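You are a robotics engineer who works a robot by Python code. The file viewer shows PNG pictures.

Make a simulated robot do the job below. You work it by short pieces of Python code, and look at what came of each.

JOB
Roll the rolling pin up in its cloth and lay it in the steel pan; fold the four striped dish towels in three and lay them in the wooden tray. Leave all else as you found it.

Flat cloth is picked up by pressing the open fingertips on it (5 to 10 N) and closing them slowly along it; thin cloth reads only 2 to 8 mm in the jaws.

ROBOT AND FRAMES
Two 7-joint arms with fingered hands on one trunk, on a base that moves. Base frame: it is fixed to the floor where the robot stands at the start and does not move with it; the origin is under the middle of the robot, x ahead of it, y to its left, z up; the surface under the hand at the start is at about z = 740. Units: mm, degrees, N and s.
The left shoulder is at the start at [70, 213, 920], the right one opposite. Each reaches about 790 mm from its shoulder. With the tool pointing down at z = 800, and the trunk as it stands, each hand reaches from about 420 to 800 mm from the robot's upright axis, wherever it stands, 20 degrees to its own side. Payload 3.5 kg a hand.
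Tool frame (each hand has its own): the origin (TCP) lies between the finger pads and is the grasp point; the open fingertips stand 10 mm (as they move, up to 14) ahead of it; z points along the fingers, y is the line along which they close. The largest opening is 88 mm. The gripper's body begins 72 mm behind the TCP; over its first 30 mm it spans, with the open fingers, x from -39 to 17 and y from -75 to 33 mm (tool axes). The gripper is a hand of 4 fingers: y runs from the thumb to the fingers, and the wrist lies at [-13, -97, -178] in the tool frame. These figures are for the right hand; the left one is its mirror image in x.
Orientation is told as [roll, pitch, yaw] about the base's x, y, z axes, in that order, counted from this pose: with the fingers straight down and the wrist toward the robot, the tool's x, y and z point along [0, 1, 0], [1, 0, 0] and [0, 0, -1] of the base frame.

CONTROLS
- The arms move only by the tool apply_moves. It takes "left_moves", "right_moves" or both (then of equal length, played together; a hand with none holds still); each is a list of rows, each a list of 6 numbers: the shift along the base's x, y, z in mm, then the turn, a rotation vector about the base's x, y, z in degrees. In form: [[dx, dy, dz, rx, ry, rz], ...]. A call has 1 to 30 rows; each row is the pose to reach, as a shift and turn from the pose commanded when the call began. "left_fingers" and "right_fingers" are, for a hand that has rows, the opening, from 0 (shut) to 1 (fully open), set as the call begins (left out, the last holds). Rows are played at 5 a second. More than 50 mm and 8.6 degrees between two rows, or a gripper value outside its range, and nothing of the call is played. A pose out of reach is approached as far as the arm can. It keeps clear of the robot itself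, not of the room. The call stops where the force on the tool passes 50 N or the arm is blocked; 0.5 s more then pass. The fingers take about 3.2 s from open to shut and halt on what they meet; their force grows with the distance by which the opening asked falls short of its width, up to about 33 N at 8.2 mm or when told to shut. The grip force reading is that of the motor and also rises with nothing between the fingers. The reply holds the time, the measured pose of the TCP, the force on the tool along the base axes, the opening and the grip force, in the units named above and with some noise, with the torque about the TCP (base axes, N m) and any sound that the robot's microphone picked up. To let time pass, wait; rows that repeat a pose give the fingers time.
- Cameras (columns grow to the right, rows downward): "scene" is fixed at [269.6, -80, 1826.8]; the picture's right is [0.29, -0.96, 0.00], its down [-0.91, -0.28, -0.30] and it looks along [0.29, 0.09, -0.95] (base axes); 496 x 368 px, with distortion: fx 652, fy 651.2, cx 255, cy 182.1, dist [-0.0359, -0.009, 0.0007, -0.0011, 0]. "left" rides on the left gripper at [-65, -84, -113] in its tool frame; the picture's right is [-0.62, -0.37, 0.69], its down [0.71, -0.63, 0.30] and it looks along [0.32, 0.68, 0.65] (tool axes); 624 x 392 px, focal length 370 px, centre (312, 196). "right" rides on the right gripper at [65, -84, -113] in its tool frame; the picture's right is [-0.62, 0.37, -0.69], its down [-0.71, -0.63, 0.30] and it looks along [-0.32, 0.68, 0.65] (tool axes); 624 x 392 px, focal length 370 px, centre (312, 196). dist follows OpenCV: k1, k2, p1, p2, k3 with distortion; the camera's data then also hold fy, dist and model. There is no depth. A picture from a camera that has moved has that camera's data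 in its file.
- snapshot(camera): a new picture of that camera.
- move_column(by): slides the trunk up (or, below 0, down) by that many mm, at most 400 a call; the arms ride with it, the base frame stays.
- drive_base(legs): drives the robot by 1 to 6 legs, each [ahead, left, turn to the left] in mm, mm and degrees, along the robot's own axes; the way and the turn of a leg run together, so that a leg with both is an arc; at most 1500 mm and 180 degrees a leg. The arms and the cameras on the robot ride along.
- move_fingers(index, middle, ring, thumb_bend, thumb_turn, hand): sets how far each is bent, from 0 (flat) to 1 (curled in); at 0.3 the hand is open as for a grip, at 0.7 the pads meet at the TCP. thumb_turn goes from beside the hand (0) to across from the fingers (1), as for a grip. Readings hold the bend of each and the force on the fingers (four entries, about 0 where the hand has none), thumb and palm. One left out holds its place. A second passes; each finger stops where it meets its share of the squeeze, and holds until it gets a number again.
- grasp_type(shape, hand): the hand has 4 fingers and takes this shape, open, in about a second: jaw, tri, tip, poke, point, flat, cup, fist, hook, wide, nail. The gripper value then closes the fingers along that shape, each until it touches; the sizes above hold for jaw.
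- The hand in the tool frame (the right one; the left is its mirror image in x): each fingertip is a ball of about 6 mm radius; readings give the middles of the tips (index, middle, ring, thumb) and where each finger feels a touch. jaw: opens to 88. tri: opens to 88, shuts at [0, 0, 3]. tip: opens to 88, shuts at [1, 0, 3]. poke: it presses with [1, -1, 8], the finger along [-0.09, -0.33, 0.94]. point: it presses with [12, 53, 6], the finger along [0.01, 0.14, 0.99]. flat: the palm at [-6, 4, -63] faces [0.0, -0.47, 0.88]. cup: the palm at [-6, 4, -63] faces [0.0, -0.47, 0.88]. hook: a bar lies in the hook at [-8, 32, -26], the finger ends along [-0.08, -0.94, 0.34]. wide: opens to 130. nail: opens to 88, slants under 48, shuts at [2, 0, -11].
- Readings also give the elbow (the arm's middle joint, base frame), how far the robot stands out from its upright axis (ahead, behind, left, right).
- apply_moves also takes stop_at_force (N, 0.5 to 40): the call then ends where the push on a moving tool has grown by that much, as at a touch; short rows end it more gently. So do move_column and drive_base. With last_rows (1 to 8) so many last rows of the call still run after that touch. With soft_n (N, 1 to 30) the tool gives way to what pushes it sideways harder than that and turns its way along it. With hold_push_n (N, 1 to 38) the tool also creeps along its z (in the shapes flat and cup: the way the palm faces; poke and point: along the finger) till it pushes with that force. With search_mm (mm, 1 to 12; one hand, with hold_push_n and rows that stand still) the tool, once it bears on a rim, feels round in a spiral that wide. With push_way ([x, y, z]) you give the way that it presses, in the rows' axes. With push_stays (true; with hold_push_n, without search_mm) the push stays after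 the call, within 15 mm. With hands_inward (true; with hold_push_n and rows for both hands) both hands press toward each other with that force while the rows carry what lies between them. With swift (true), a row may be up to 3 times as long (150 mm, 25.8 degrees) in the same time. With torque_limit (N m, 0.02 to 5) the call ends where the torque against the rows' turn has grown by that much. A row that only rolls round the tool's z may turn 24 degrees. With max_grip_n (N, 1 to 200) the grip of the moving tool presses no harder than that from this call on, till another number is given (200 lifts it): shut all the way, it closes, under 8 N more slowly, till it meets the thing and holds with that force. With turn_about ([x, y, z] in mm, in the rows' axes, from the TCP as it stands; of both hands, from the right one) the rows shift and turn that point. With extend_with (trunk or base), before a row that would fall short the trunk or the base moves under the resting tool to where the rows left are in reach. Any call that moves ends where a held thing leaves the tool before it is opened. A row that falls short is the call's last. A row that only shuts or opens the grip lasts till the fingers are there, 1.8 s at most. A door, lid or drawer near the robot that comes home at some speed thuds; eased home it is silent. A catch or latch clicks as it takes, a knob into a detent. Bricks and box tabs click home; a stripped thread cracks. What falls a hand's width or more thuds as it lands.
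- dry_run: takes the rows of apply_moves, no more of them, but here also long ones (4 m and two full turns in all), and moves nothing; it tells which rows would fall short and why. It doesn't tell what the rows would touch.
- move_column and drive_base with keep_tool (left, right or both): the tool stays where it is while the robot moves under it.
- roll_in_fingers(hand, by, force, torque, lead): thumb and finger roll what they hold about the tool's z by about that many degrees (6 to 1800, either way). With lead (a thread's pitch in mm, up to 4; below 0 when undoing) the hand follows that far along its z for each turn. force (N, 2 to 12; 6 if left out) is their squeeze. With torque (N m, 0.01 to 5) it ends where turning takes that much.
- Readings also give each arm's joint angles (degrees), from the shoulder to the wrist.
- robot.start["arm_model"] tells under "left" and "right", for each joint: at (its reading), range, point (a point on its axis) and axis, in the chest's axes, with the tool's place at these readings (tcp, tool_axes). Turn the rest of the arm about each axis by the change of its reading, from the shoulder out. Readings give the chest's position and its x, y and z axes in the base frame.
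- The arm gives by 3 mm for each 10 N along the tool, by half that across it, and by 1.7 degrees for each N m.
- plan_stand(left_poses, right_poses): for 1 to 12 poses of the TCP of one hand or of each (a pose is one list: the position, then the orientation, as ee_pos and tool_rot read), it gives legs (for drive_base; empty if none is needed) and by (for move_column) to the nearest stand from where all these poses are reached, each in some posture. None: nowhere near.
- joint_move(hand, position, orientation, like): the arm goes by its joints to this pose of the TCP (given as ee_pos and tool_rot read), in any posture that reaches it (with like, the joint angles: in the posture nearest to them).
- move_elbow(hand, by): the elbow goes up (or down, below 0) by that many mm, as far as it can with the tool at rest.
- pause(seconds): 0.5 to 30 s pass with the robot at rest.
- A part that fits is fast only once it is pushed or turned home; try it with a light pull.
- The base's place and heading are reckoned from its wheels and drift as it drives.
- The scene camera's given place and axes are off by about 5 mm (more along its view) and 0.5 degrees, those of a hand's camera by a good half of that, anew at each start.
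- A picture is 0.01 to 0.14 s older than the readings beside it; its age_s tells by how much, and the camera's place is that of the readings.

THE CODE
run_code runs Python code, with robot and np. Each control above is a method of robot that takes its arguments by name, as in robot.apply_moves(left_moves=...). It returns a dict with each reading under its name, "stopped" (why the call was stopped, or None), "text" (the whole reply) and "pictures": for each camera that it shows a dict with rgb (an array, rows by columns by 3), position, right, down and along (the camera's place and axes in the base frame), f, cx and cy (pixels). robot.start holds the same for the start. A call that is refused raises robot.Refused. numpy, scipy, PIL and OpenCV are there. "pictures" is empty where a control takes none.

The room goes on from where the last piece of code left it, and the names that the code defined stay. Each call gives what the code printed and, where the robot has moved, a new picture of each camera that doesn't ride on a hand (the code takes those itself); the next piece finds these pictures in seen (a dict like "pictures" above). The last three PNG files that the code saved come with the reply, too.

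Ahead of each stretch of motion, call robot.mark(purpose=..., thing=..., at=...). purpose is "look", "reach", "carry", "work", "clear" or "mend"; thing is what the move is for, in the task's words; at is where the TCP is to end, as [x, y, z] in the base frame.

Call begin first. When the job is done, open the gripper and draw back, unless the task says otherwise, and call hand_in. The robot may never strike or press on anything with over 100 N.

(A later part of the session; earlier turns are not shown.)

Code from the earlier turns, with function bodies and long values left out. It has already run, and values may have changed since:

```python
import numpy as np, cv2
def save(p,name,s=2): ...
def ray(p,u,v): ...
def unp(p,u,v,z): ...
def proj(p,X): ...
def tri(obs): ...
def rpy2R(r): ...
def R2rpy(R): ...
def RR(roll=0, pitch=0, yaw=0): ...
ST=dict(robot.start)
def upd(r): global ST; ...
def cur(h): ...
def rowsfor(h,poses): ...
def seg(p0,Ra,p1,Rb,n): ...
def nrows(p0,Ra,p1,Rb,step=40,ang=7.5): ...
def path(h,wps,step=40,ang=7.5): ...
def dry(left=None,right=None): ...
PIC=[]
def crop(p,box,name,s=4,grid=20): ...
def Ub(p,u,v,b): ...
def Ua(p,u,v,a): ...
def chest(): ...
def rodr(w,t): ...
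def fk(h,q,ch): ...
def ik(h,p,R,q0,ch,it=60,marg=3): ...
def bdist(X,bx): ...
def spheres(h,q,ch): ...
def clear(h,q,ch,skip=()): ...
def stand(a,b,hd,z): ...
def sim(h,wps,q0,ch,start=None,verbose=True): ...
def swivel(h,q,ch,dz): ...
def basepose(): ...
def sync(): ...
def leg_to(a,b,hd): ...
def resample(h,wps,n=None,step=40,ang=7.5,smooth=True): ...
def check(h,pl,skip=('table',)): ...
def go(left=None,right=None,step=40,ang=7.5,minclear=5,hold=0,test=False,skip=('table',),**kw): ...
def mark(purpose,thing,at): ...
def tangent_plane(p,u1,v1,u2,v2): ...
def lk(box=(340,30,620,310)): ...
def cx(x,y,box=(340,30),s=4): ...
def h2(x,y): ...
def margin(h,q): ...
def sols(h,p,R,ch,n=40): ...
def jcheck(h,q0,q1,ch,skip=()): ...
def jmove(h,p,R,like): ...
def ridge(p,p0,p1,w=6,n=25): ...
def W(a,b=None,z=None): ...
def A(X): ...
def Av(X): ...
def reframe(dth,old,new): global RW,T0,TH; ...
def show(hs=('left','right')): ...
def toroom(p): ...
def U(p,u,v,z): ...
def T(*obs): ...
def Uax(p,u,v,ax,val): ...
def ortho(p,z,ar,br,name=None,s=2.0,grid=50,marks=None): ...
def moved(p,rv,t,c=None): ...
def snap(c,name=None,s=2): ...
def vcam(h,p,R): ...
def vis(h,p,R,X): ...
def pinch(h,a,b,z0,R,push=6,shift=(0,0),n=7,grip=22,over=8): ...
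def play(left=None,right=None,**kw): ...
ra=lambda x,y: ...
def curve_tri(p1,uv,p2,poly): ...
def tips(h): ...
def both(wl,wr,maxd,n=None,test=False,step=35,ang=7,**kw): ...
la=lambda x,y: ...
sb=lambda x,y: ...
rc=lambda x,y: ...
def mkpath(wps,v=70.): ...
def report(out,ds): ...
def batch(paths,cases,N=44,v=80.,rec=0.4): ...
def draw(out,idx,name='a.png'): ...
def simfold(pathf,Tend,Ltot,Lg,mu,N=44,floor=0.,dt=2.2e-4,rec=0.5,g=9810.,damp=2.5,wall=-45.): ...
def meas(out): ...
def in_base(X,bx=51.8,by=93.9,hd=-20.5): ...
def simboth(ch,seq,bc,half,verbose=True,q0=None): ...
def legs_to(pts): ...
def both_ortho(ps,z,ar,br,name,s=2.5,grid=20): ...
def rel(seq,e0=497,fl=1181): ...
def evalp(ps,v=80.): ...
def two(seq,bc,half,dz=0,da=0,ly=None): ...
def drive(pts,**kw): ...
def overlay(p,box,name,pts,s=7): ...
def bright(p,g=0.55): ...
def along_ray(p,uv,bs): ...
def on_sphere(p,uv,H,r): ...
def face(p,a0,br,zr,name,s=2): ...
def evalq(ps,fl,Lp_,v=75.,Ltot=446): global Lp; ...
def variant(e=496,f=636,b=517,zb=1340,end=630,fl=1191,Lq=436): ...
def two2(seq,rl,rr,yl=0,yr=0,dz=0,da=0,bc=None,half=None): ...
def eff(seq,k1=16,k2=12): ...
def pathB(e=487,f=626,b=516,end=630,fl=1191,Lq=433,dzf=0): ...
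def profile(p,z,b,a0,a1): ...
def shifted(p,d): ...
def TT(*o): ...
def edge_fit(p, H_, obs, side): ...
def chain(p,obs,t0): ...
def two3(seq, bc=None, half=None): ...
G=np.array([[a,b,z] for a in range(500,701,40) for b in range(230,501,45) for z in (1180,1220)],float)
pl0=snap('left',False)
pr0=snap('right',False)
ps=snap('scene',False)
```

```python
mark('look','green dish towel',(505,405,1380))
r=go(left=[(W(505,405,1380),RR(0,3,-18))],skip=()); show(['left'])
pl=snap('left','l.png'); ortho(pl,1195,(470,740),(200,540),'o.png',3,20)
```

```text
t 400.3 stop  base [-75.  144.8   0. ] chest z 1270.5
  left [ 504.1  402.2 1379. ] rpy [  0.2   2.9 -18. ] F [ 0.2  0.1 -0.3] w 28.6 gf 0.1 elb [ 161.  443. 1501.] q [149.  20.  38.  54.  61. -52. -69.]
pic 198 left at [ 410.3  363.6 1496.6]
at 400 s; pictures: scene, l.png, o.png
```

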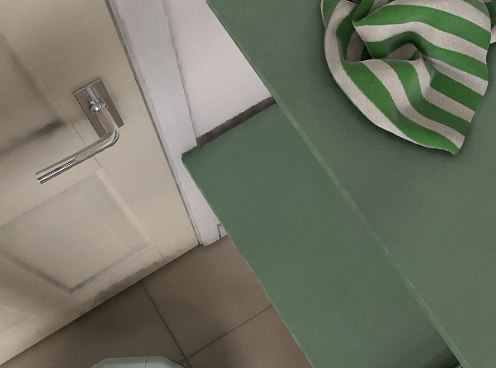

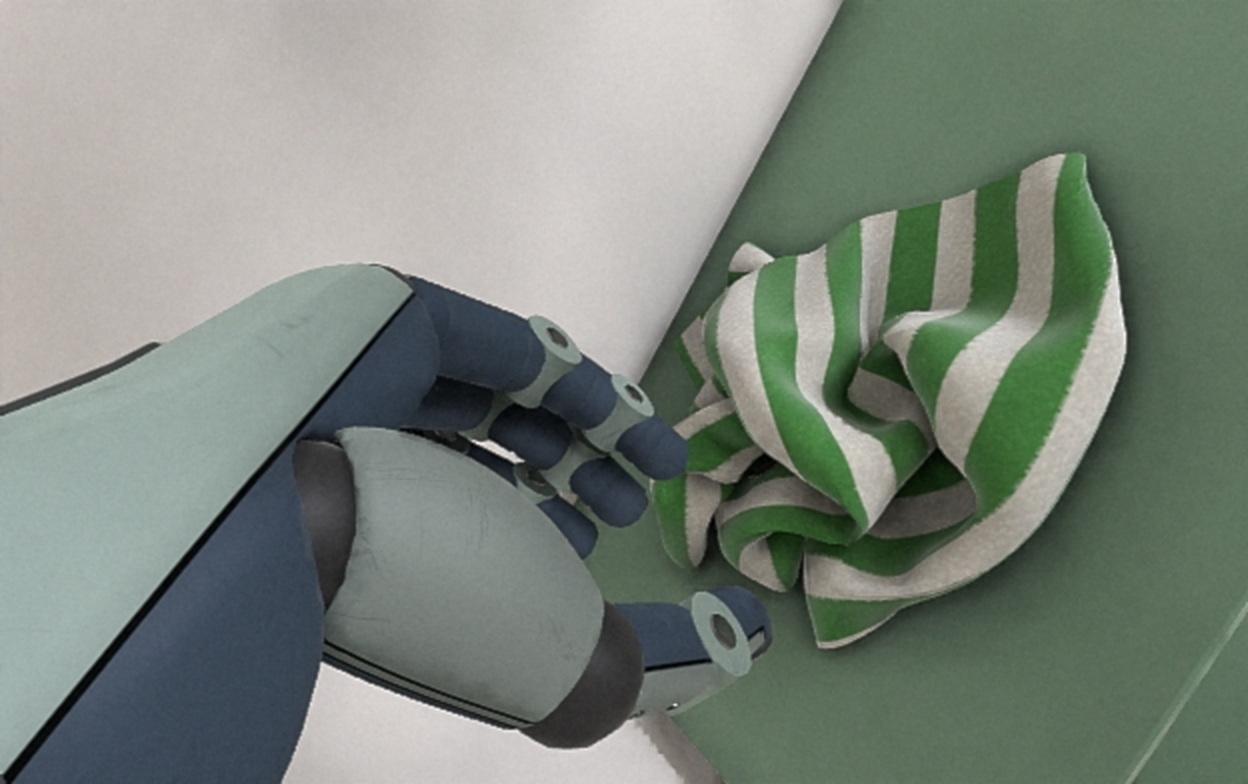

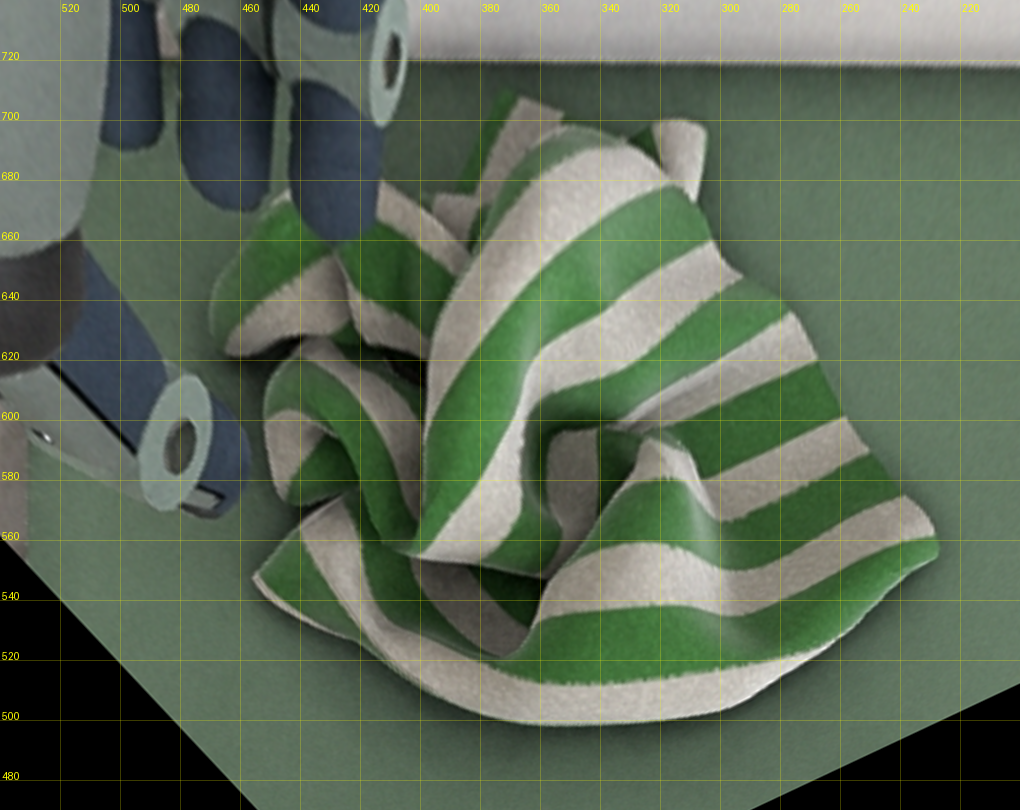

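```python
crop(pl,(370,250,520,340),'a.png',8); crop(ps,(305,0,385,70),'b.png',12)
tiles=[]
for i in (58,59,54,57):
    p=PIC[i]; u,v=proj(p,[[540,430,1180]])[0]; print(i,u,v)
crop(PIC[58],(0,0,130,180),'c.png',6)
```

```text
58 -21.439492981392732 210.2037680668593
59 -21.49727614584242 210.29045406799068
54 -35.51292676939141 230.83577744070013
57 -35.23887679270183 230.63776772957254
at 400 s; pictures: a.png, b.png, c.png
```

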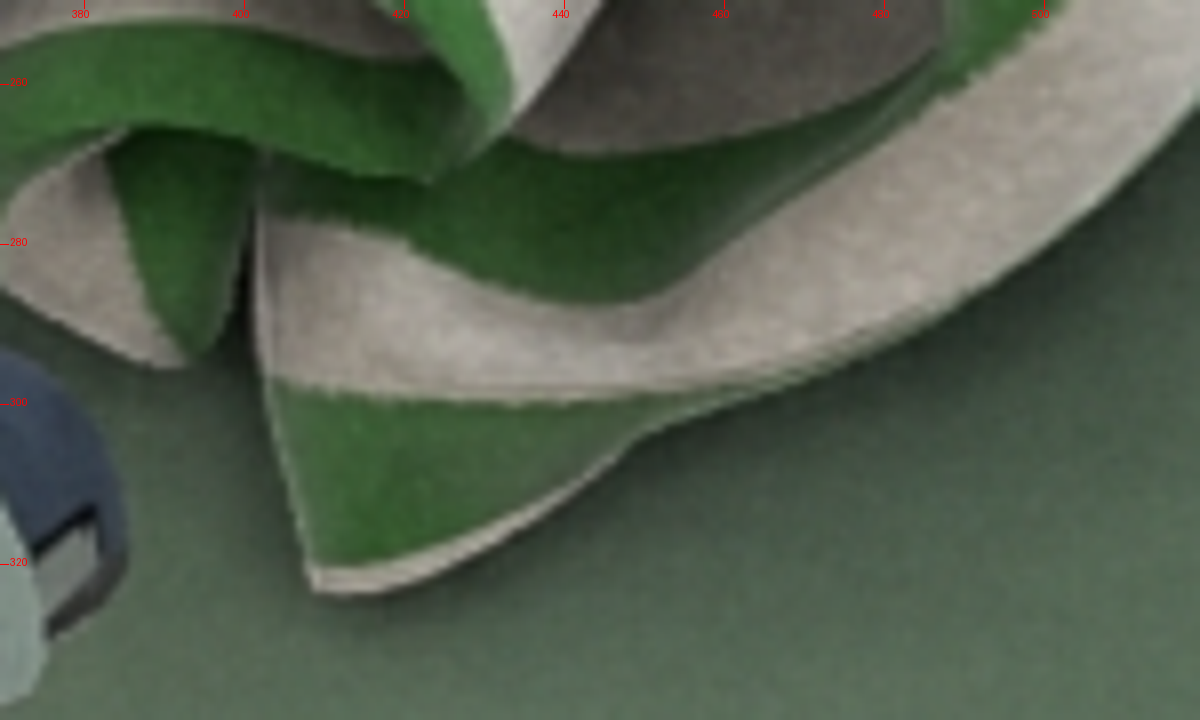

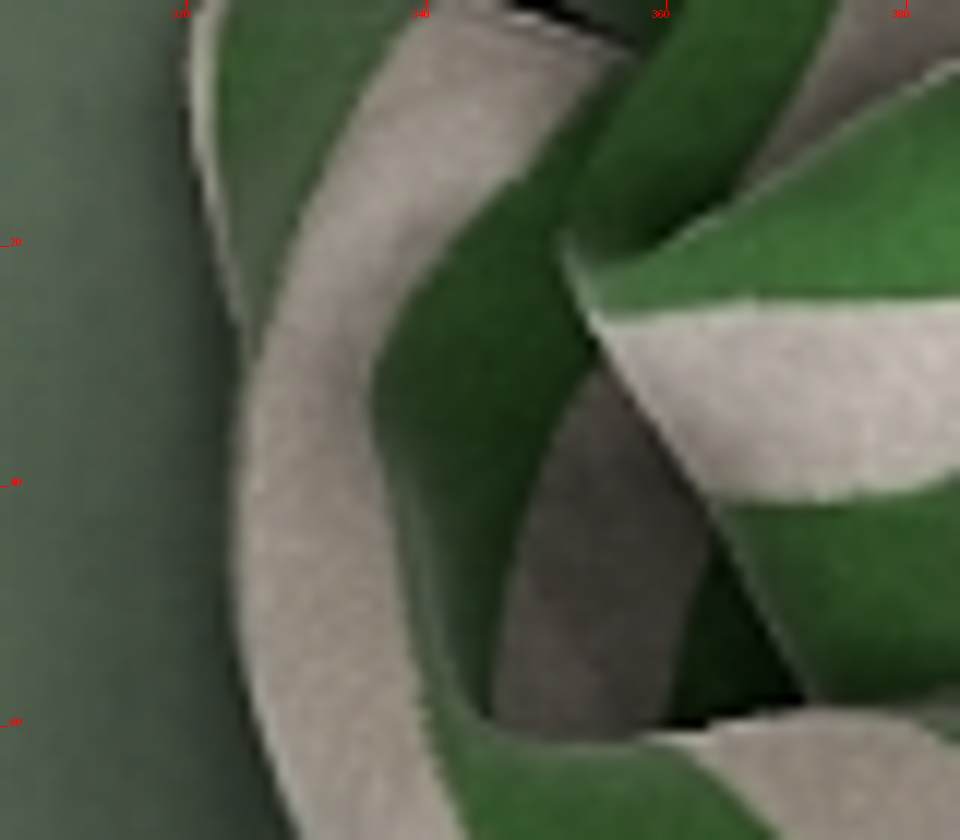

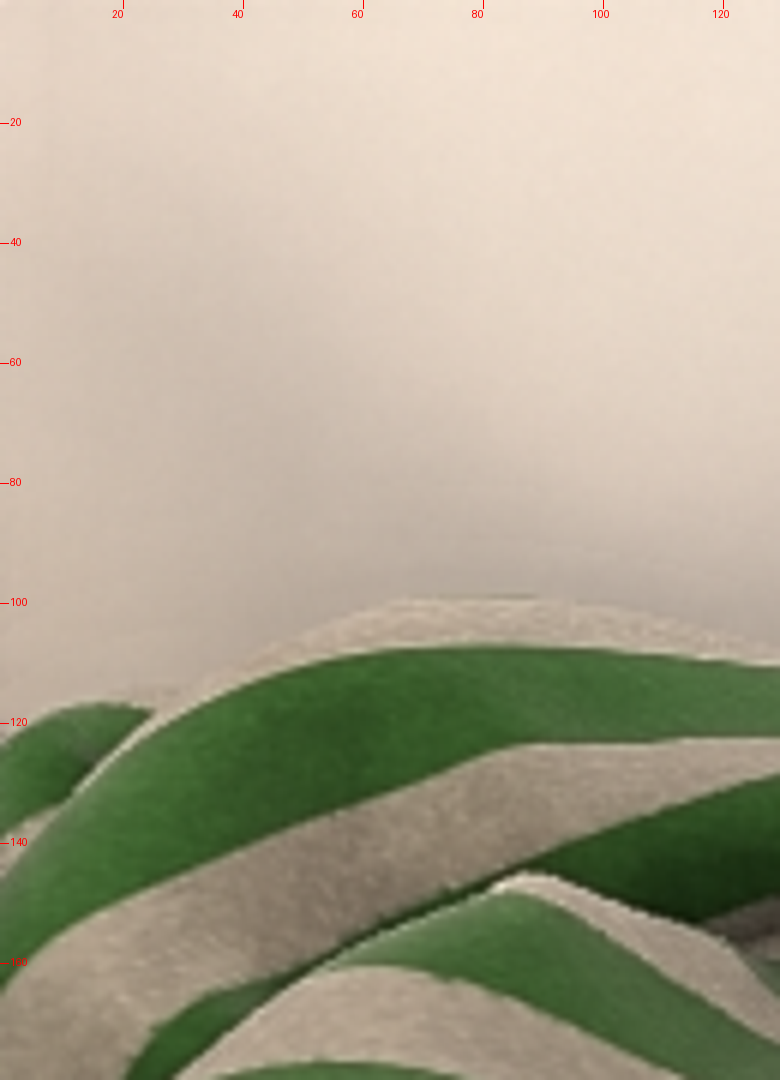

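```python
print('shelf left edge',U(pl,338,358,1174),U(pl,360,389,1174), 'scene',U(ps,207,0,1174),U(ps,274,100,1174))
print('low shelf/wall',U(ps,274,98,740),U(ps,198,139,740),U(ps,183,155,740))
for z in (1176,1185,1195): print(z,[np.round(U(pl,*uv,z))[:2].tolist() for uv in ((408.5,323.5),(430,319),(449,305),(403.5,297),(401.5,277))])
print(curve_tri(ps,(356.5,4),pl,[(401.5,265),(401.5,290),(403.5,297)]),TT((ps,357,4),(pl,402,277)))
res=[]
for y in (-25,-35,-45):
  for ro in (0,10,20,30):
    for pi in (-10,0,10,20):
        R=RR(ro,pi,y); pl_=resample('left',[(W(535,440,1260),R),(W(545,443,1183),R)],None,30,8)
        e,c,q=check('left',pl_,('shelf',))
        if e<1.5 and c[0]>5: print(ro,pi,y,c,q)
```

```text
shelf left edge [ 602.7  539.4 1174. ] [ 565.9  543.7 1174. ] scene [ 438.2  533.6 1174. ] [ 433.6  385.9 1174. ]
low shelf/wall [557.1 547.9 740. ] [398.9 554.4 740. ] [360.7 542.8 740. ]
1176 [[556.0, 462.0], [542.0, 446.0], [534.0, 426.0], [573.0, 446.0], [585.0, 431.0]]
1185 [[552.0, 459.0], [538.0, 444.0], [530.0, 425.0], [569.0, 443.0], [580.0, 429.0]]
1195 [[548.0, 456.0], [534.0, 442.0], [527.0, 423.0], [563.0, 441.0], [575.0, 427.0]]
(array([ 591.6,  445.3, 1152.6]), np.float64(0.1)) ([571.9, 426.4, 1196.0], np.float64(1.7))
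0 20 -25 (33, 'lwall', 'w6') [123.  17.  28.  42.  51. -58. -76.]
10 20 -25 (55, 'lwall', 'upper') [128.  18.  30.  54.  52. -45. -77.]
20 10 -25 (9, 'lwall', 'upper') [135.  28.  36.  77.  48. -19. -73.]
20 20 -25 (55, 'lwall', 'upper') [132.  18.  30.  64.  51. -33. -77.]
30 10 -25 (19, 'lwall', 'upper') [137.  26.  34.  84.  48.  -9. -73.]
30 20 -25 (54, 'lwall', 'upper') [134.  17.  30.  72.  51. -23. -77.]
0 20 -35 (29, 'lwall', 'w6') [123.  16.  25.  42.  46. -63. -83.]
10 20 -35 (52, 'lwall', 'upper') [129.  19.  29.  55.  48. -47. -85.]
20 20 -35 (45, 'lwall', 'upper') [133.  20.  30.  67.  47. -34. -85.]
30 20 -35 (43, 'lwall', 'upper') [136.  21.  30.  76.  46. -22. -85.]
0 20 -45 (27, 'lwall', 'w6') [122.  16.  22.  40.  41. -68. -89.]
10 20 -45 (48, 'lwall', 'upper') [129.  19.  28.  55.  44. -50. -92.]
20 20 -45 (35, 'lwall', 'upper') [134.  22.  30.  68.  43. -35. -93.]
30 20 -45 (26, 'lwall', 'upper') [138.  24.  30.  79.  42. -22. -94.]
at 400 s; pictures: none, as the robot has not moved
```

```python
print(robot.start['arm_model']['left']['range'])
q0=np.array(ST['left_joint angles'],float); ch0=chest(); print(A(ch0[0]))
out=[]
for (a,b,hd) in ((-75,145,0),(-75,90,0),(-75,40,0),(-30,90,0),(-30,90,-15),(-75,145,-15),(-75,100,-15),(-110,100,-15),(-110,145,-25),(-110,90,0),(-110,40,0),(-110,40,-15)):
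  for z in (1270,1170):
    ch=stand(a+4,b+3,hd,z)
    for rpy in ((12,3,-28),):
        R=RR(*rpy); q=q0.copy()
        # ride along then move
        q_,res=sim('left',[('pre',W(530,430,1260),R),('at',W(545,443,1183),R)],q0,ch,verbose=False)
        print((a,b,hd,z),rpy,'err %.1f'%res[-1][0],clear('left',q_,ch,('shelf',)),np.round(q_),np.round(A(fk('left',q_,ch)[2][3])))
```

```text
[[-66.0, 170.0], [-23.0, 147.0], [-147.0, 147.0], [2.0, 144.0], [-84.0, 84.0], [-115.0, 115.0], [-172.0, 172.0]]
[ -71.   144.8 1270.5]
(-75, 145, 0, 1270) (12, 3, -28) err 0.0 (-32, 'lwall', 'upper') [134.  37.  41.  79.  43. -20. -74.] [ 190.  522. 1427.]
(-75, 145, 0, 1170) (12, 3, -28) err 0.0 (4, 'lwall', 'upper') [141.  29.  39.  65.  49. -35. -77.] [ 181.  486. 1366.]
(-75, 90, 0, 1270) (12, 3, -28) err 0.0 (7, 'lwall', 'upper') [135.  40.  37.  74.  42. -24. -81.] [ 181.  483. 1420.]
(-75, 90, 0, 1170) (12, 3, -28) err 0.0 (38, 'lwall', 'w6') [141.  31.  34.  59.  48. -40. -84.] [ 180.  445. 1358.]
(-75, 40, 0, 1270) (12, 3, -28) err 0.0 (38, 'lwall', 'w6') [134.  42.  34.  67.  40. -30. -87.] [ 179.  442. 1413.]
(-75, 40, 0, 1170) (12, 3, -28) err 0.1 (38, 'lwall', 'w6') [139.  32.  29.  51.  46. -47. -90.] [ 185.  400. 1348.]
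(-30, 90, 0, 1270) (12, 3, -28) err 0.0 (-24, 'lwall', 'upper') [142.  48.  37.  88.  46. -18. -80.] [ 189.  514. 1422.]
(-30, 90, 0, 1170) (12, 3, -28) err 0.0 (12, 'lwall', 'upper') [150.  39.  35.  75.  52. -33. -82.] [ 183.  478. 1366.]
(-30, 90, -15, 1270) (12, 3, -28) err 0.0 (-51, 'lwall', 'upper') [162.  76.  38.  94.  73.  -5. -92.] [ 215.  541. 1348.]
(-30, 90, -15, 1170) (12, 3, -28) err 0.0 (-19, 'lwall', 'upper') [166.  62.  37.  81.  78. -18. -95.] [ 217.  509. 1316.]
(-75, 145, -15, 1270) (12, 3, -28) err 0.0 (-55, 'lwall', 'upper') [155.  59.  28.  92.  54. -12. -79.] [ 203.  549. 1408.]
(-75, 145, -15, 1170) (12, 3, -28) err 0.0 (-23, 'lwall', 'upper') [161.  47.  26.  79.  59. -27. -81.] [ 194.  513. 1359.]
(-75, 100, -15, 1270) (12, 3, -28) err 0.0 (-26, 'lwall', 'upper') [158.  62.  23.  86.  55. -15. -87.] [ 192.  516. 1400.]
(-75, 100, -15, 1170) (12, 3, -28) err 0.0 (13, 'lwall', 'upper') [162.  49.  22.  74.  59. -30. -88.] [ 189.  477. 1354.]
(-110, 100, -15, 1270) (12, 3, -28) err 0.0 (-1, 'lwall', 'upper') [149.  56.  25.  76.  49. -20. -87.] [ 185.  491. 1408.]
(-110, 100, -15, 1170) (12, 3, -28) err 0.1 (38, 'lwall', 'w6') [153.  44.  22.  62.  54. -36. -89.] [ 185.  450. 1354.]
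(-110, 145, -25, 1270) (12, 3, -28) err 0.0 (-51, 'lwall', 'upper') [163.  73.  31.  84.  70.  -5. -92.] [ 211.  541. 1360.]
(-110, 145, -25, 1170) (12, 3, -28) err 0.0 (-12, 'lwall', 'upper') [166.  57.  26.  71.  72. -21. -93.] [ 206.  502. 1331.]
(-110, 90, 0, 1270) (12, 3, -28) err 0.0 (35, 'lwall', 'upper') [128.  34.  37.  60.  39. -31. -82.] [ 177.  455. 1410.]
(-110, 90, 0, 1170) (12, 3, -28) err 0.1 (38, 'lwall', 'w6') [132.  24.  32.  41.  46. -49. -86.] [ 184.  410. 1337.]
(-110, 40, 0, 1270) (12, 3, -28) err 0.0 (38, 'lwall', 'w6') [126.  35.  34.  52.  37. -37. -87.] [ 179.  412. 1399.]
(-110, 40, 0, 1170) (12, 3, -28) err 0.1 (38, 'lwall', 'w6') [126.  23.  26.  27.  43. -60. -90.] [ 200.  360. 1313.]
(-110, 40, -15, 1270) (12, 3, -28) err 0.0 (38, 'lwall', 'w6') [149.  57.  21.  67.  48. -27. -95.] [ 183.  438. 1401.]
(-110, 40, -15, 1170) (12, 3, -28) err 0.1 (38, 'lwall', 'w6') [150.  45.  16.  51.  53. -45. -97.] [ 193.  392. 1344.]
at 400 s; pictures: none, as the robot has not moved
```

```python
mark('reach','green dish towel',(538,436,1250))
r=drive([(-108,45,0)])
Rg=RR(12,3,-28)
ok=go(left=[(W(515,400,1310),RR(8,3,-24)),(W(536,436,1250),Rg)],test=True,skip=(),minclear=25)
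if ok:
    r=go(left=[(W(515,400,1310),RR(8,3,-24)),(W(536,436,1250),Rg)],skip=(),minclear=25,step=30,left_fingers=0.42); show(['left'])
    pl2=snap('left','l.png')
```

```text
t 402.1 stop  base [-106.    43.7   -0.3] chest z 1270.4
  left [ 471.5  297.8 1380.3] rpy [  0.3   2.9 -18.2] F [ 1.  -0.2 -0.4] w 28.6 gf 0.0 elb [ 129.  342. 1501.] q [149.  20.  38.  54.  61. -52. -69.]
  right [ 530.   -78.6 1384. ] rpy [ 5.  -3.  24.7] F [ 0.1 -0.4 -0.4] w 23.1 gf 0.0 elb [ 173. -180. 1477.] q [138.   5.  39.  39.  41. -59. -50.]
check left 6 rows (np.float64(0.034710310358906), (45, 'lwall', 'w6'), array([133.,  32.,  30.,  49.,  42., -45., -87.]))
t 404.7 stop  base [-105.9   44.2   -0.3] chest z 1270.5
  left [ 537.6  437.7 1249.7] rpy [ 11.9   2.9 -28. ] F [-0.1  0.2  0. ] w 37.1 gf 0.0 elb [ 166.  399. 1434.] q [134.  32.  28.  50.  40. -45. -85.]
pic 199 left at [ 427.5  398.  1351.5]
at 405 s; pictures: scene, l.png
```

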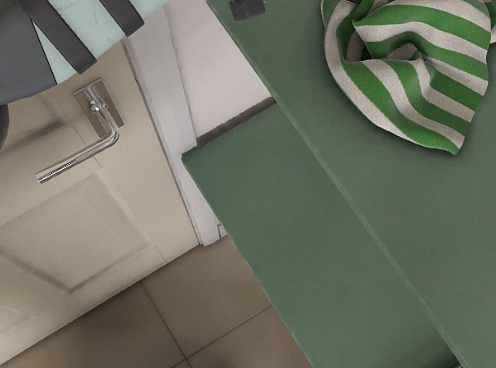

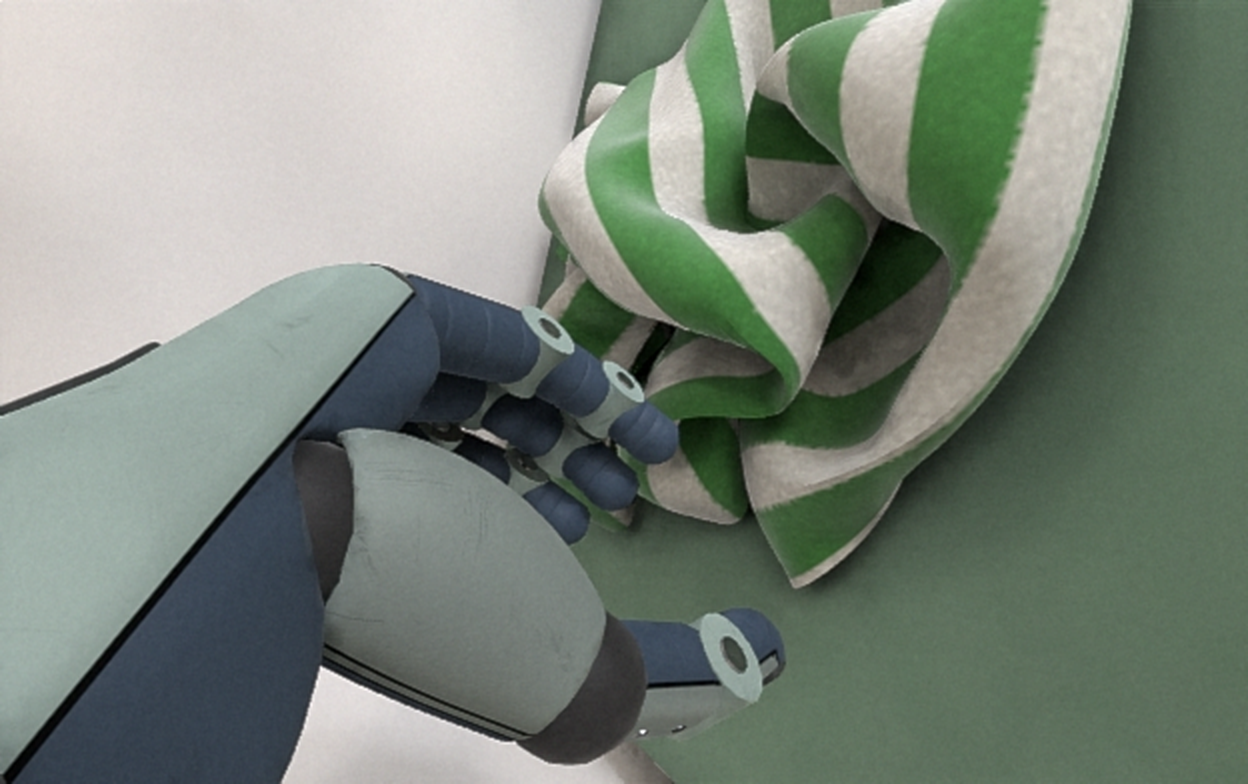

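```python
crop(pl2,(340,180,500,310),'a.png',8)
print('corner',TT((pl,408.5,323.3),(pl2,397.5,293.5)))
print('edge g/w',TT((pl,403.3,297),(pl2,377,256)))
print('edge w/g',TT((pl,401.7,277),(pl2,372,222.5)))
print('tip of fold',TT((pl,423,272),(pl2,390,207)))
print('lobe',TT((pl,393,295),(pl2,367,261)))
print('hem vanish',TT((pl,449,304),(pl2,451,241)))
print('check with scene', TT((pl2,372,222.5),(ps,357,4)))
for z in (1176,1181,1186): print(z,np.round(U(pl2,397.5,293.5,z)),np.round(U(pl,408.5,323.3,z)))
```

```text
corner ([555.7, 461.4, 1177.5], np.float64(0.4))
edge g/w ([566.0, 442.3, 1190.3], np.float64(0.4))
edge w/g ([577.2, 426.9, 1189.3], np.float64(2.1))
tip of fold ([557.3, 412.2, 1199.4], np.float64(0.7))
lobe ([580.4, 449.7, 1181.5], np.float64(1.2))
hem vanish ([534.4, 424.4, 1174.1], np.float64(2.7))
check with scene ([568.5, 424.2, 1198.7], np.float64(0.7))
1176 [ 557.  462. 1176.] [ 556.  462. 1176.]
1181 [ 553.  460. 1181.] [ 554.  461. 1181.]
1186 [ 549.  458. 1186.] [ 552.  459. 1186.]
at 405 s; pictures: a.png
```

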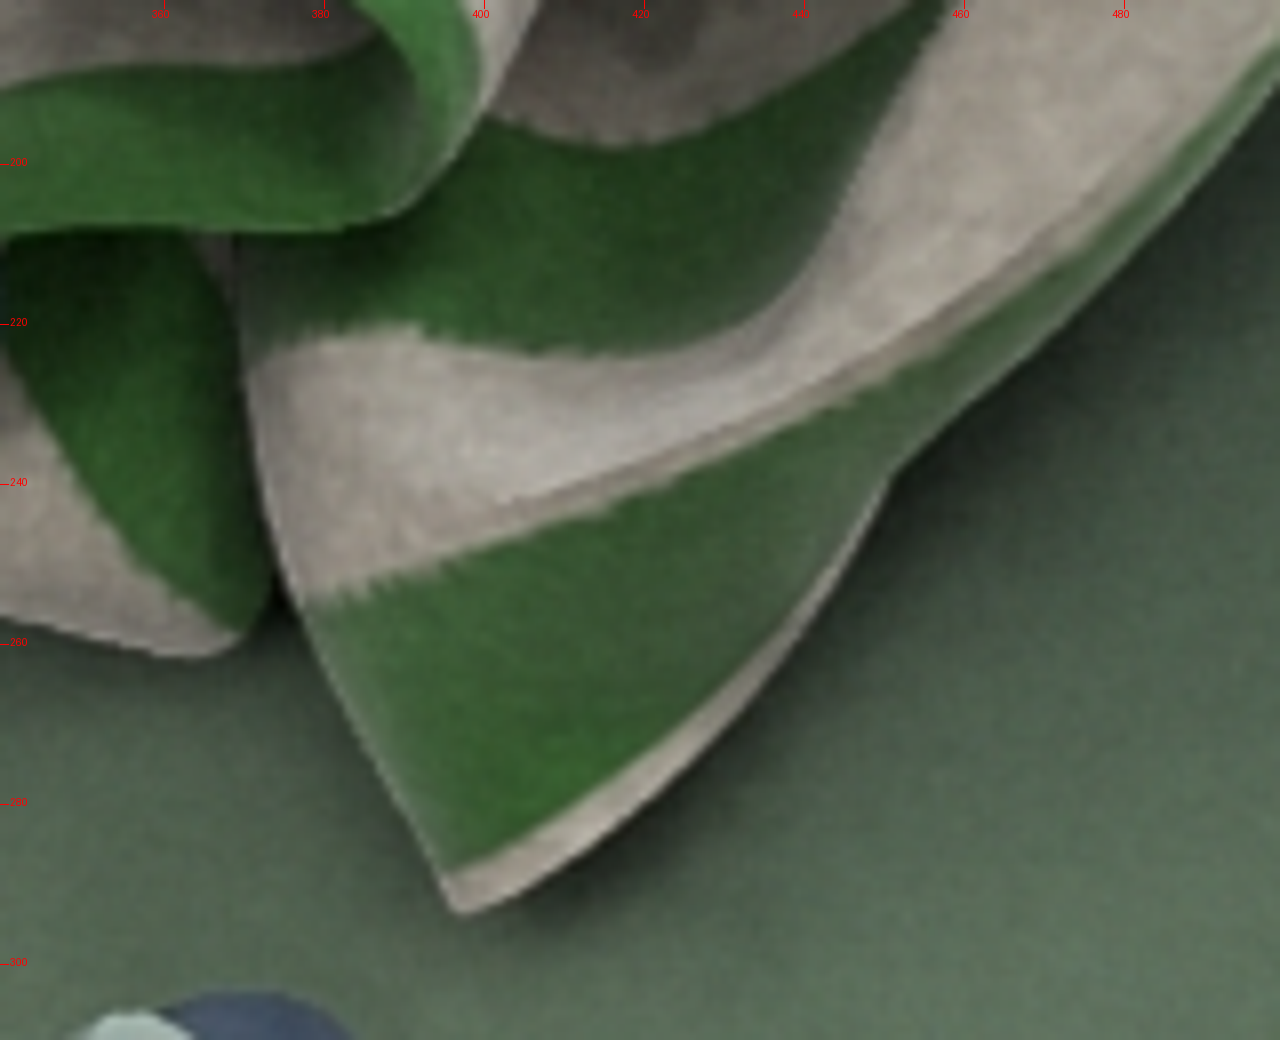

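```python
hem1=[(408.5,323.3),(415,323.8),(423,322),(432,317.5),(441,311.5),(449,304.5)]
gw1=[(403.3,297),(415,299),(430,299.8),(445,299.5),(460,297.5),(475,293.5)]
wg1=[(401.7,277),(412,277.5),(421,280),(430,285),(443,287.5),(453,285),(463,278)]
ov1=[(375,266),(387,265),(396,266),(403,268),(413,271),(423,272)]
for n,pts,poly in (('hem',[(397.5,293.5),(410,289),(422,281),(434,268),(444,252)],hem1),('gw',[(377,256),(390,251),(405,246),(420,240.5),(440,231)],gw1),('wg',[(372,222.5),(385,220.5),(400,223),(415,224),(430,220.5)],wg1),('over',[(342,208.5),(355,208),(368,208.5),(380,208.3),(389,206.5)],ov1)):
    print(n,[(np.round(X).astype(int).tolist(),e) for X,e in (curve_tri(pl2,uv,pl,poly) for uv in pts)])
print(np.array(ST['left_fingertips']))
ortho(pl2,1188,(510,610),(390,490),'o.png',8,10)
```

```text
hem [([553, 460, 1181], np.float64(0.0)), ([547, 455, 1180], np.float64(0.0)), ([543, 449, 1176], np.float64(0.0)), ([539, 440, 1174], np.float64(0.1)), ([535, 429, 1176], np.float64(0.1))]
gw [([566, 442, 1190], np.float64(0.5)), ([552, 435, 1198], np.float64(0.0)), ([543, 429, 1198], np.float64(0.1)), ([535, 424, 1198], np.float64(0.0)), ([526, 417, 1198], np.float64(0.1))]
wg [([568, 424, 1198], np.float64(0.0)), ([562, 421, 1195], np.float64(0.0)), ([561, 421, 1184], np.float64(0.0)), ([550, 419, 1185], np.float64(0.1)), ([541, 414, 1186], np.float64(0.1))]
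over [([575, 419, 1216], np.float64(0.1)), ([571, 418, 1211], np.float64(0.1)), ([566, 416, 1206], np.float64(0.1)), ([563, 415, 1201], np.float64(0.0)), ([559, 413, 1199], np.float64(0.1))]
[[ -4.5  24.2   2.9]
 [ 10.3  24.3   3. ]
 [ 23.1  25.2   0. ]
 [ -0.5 -24.5   1.8]]
at 405 s; pictures: o.png
```

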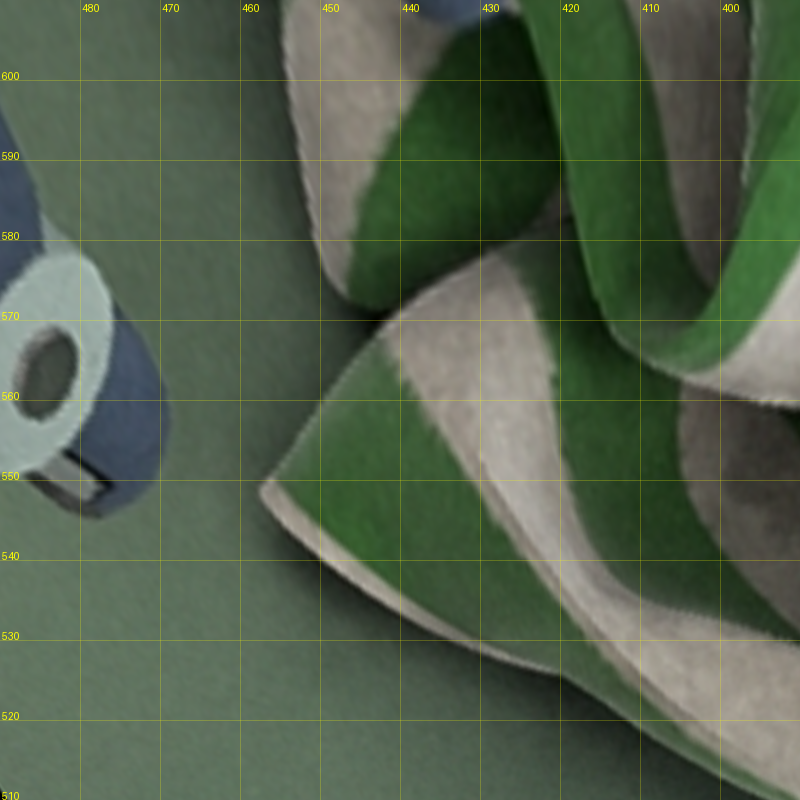

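```python
Rg=RR(15,3,-37)
mark('reach','green dish towel',(543,442,1183))
ok=go(left=[(W(543,442,1212),Rg),(W(543,442,1180),Rg)],test=True,skip=('shelf',),minclear=20)
if ok:
    r=go(left=[(W(543,442,1212),Rg)],skip=('shelf',),minclear=20,step=15,ang=4,left_fingers=0.36); show(['left'])
    pl3=snap('left',False); t=tips('left'); print(t)
    overlay(pl3,(290,170,470,340),'a.png',[(t[0]*[1,1,0]+[0,0,1195],'red'),(t[1]*[1,1,0]+[0,0,1195],'orange'),(t[3]*[1,1,0]+[0,0,1176],'blue'),((555.7,461.4,1177.5),'yellow'),((566,442.3,1190),'yellow')],7)
```

```text
check left 3 rows (np.float64(0.022649347200120382), (32, 'lwall', 'w6'), array([129.,  37.,  30.,  57.,  31., -38., -92.]))
t 405.8 stop  base [-105.9   44.2   -0.3] chest z 1270.5
  left [ 542.8  442.2 1211.9] rpy [ 15.    2.9 -37.2] F [ 0.2  0.3 -0.5] w 31.3 gf 0.0 elb [ 166.  415. 1419.] q [132.  35.  28.  54.  33. -42. -92.]
pic 200 left at [ 424.7  416.2 1308.9]
[[ 557.6  425.4 1206.5]
 [ 566.   436.  1210.9]
 [ 574.2  446.4 1217.7]
 [ 524.9  455.7 1210.7]]
at 406 s; pictures: scene, a.png
```

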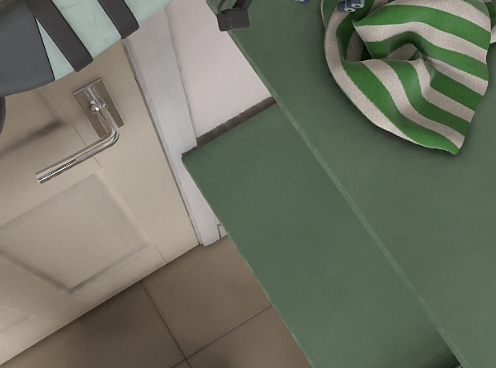

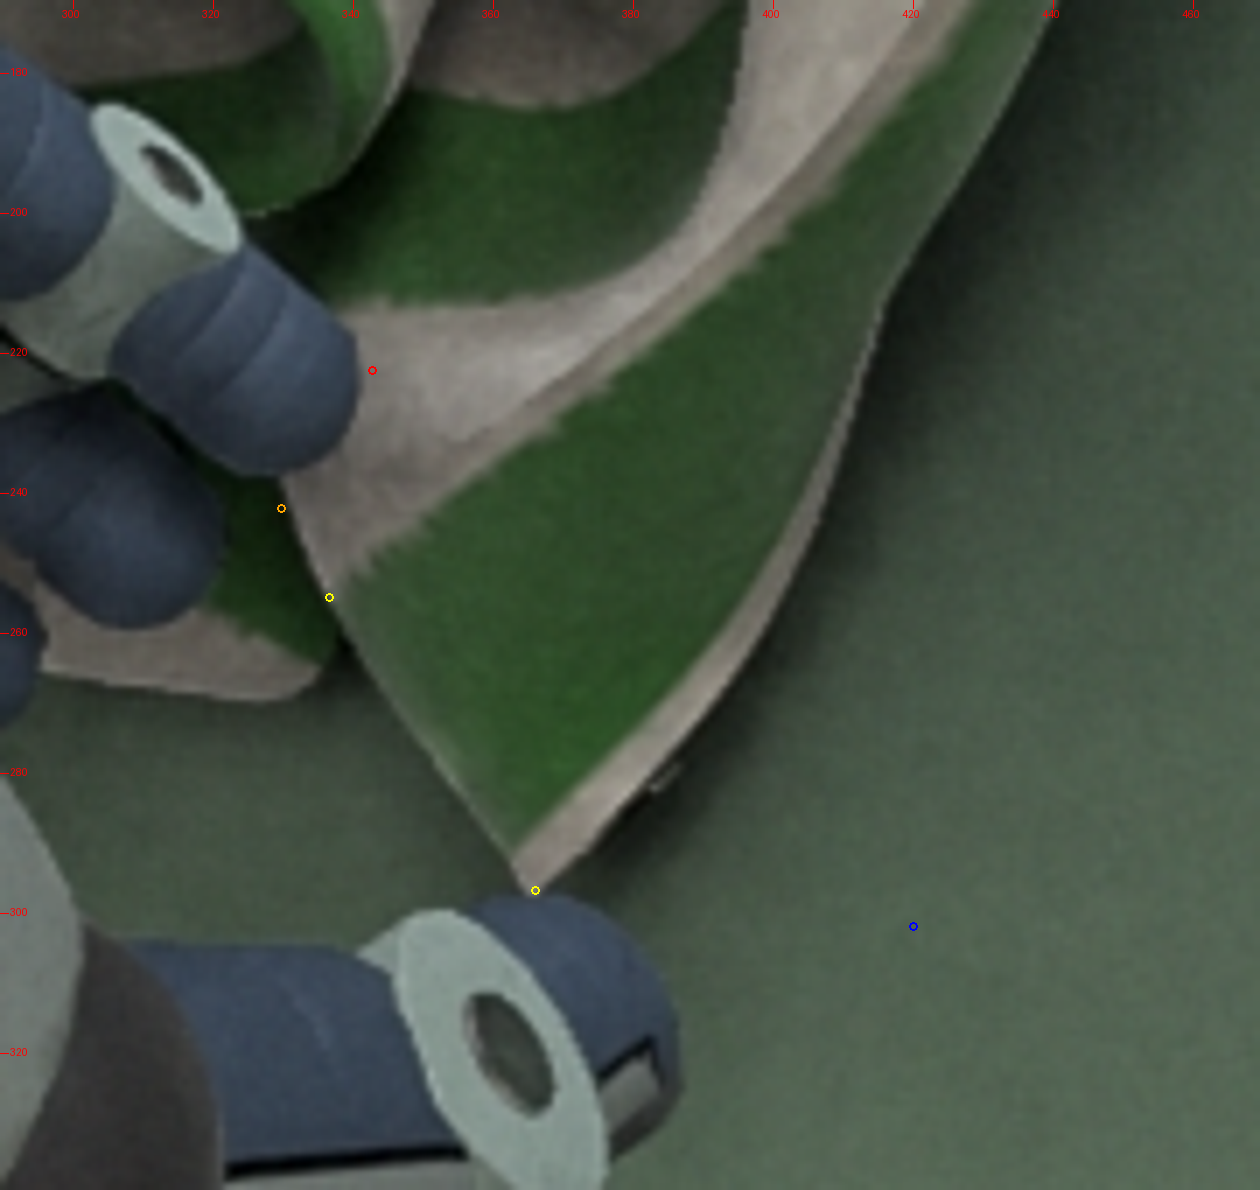

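```python
Rg=RR(14,-1,-37)
r=go(left=[(W(542,440.5,1197),Rg)],skip=('shelf',),minclear=20,step=8,ang=4)
r=pinch('left',542,440.5,1184,Rg,push=5,n=8)
pl4=snap('left',False); crop(pl4,(250,130,500,340),'a.png',5); print(ST['left_finger forces'],ST['left_fingertips'])
```

```text
STOPPED stopped in row 5 (left hand): the force on the tool changed by as much as was asked; the commanded pose now lies on the row's line, as far along as the tool got
touch at [ 542.7  439.3 1182.7] stopped
t 411.9 stop  base [-105.9   44.2   -0.3] chest z 1270.7
  left [ 541.9  440.  1183.3] rpy [ 14.1  -1.3 -36.9] F [ 0.4 -0.   5.4] w 0.0 gf 22.0 elb [ 156.  441. 1401.] q [130.  42.  34.  60.  31. -35. -93.]
pic 201 left at [ 419.2  419.  1275.7]
[0.0, 0.0, 0.1, 0.0, 0.1, 0.0] [[-5.7, 1.8, 3.5], [8.1, 2.1, 4.8], [23.4, -2.8, -0.7], [1.3, -7.7, 3.1]]
at 412 s; pictures: scene, a.png
```

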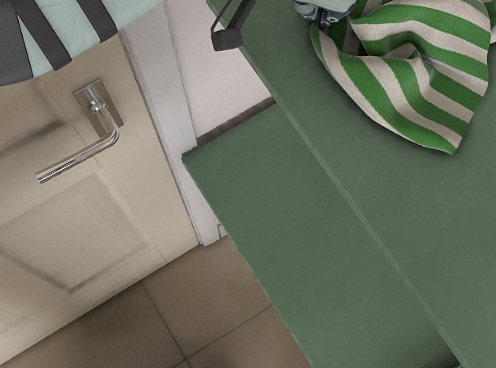

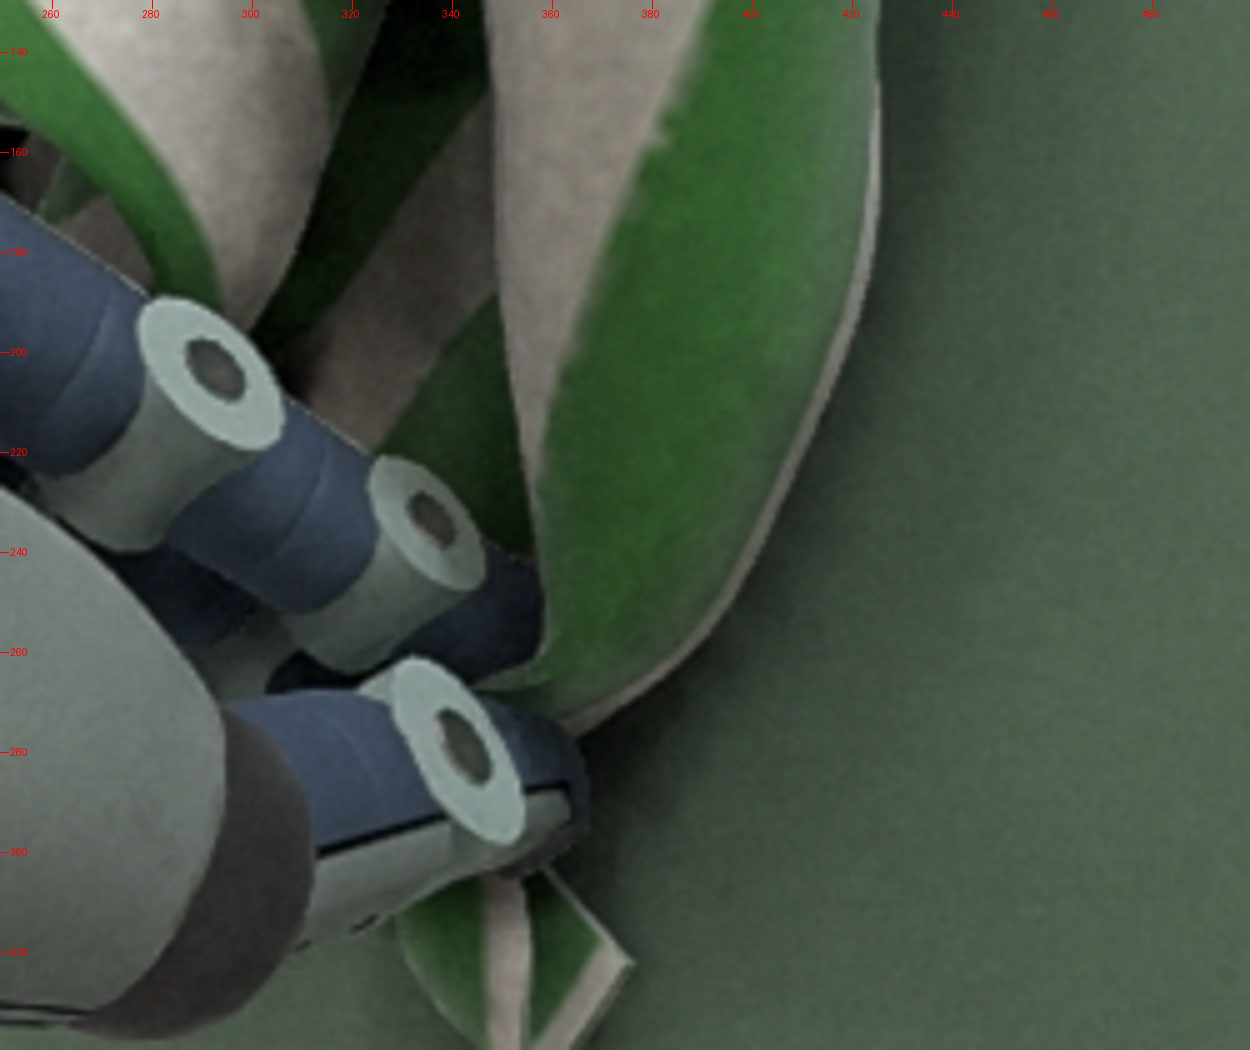

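```python
crop(pl4,(290,260,420,392),'a.png',8); save(pl4,'l.png')
for uv in ((376,322),(350,345),(358,303)): print(uv,[np.round(U(pl4,*uv,z)).tolist() for z in (1176,1186)])
print(tips('left'))
```

```text
(376, 322) [[520.0, 456.0, 1176.0], [510.0, 453.0, 1186.0]]
(350, 345) [[532.0, 470.0, 1176.0], [521.0, 465.0, 1186.0]]
(358, 303) [[531.0, 453.0, 1176.0], [520.0, 449.0, 1186.0]]
[[ 540.7  435.1 1178.6]
 [ 549.1  445.9 1180.7]
 [ 553.1  459.8 1189.6]
 [ 537.1  446.2 1180.4]]
at 412 s; pictures: a.png, l.png
```

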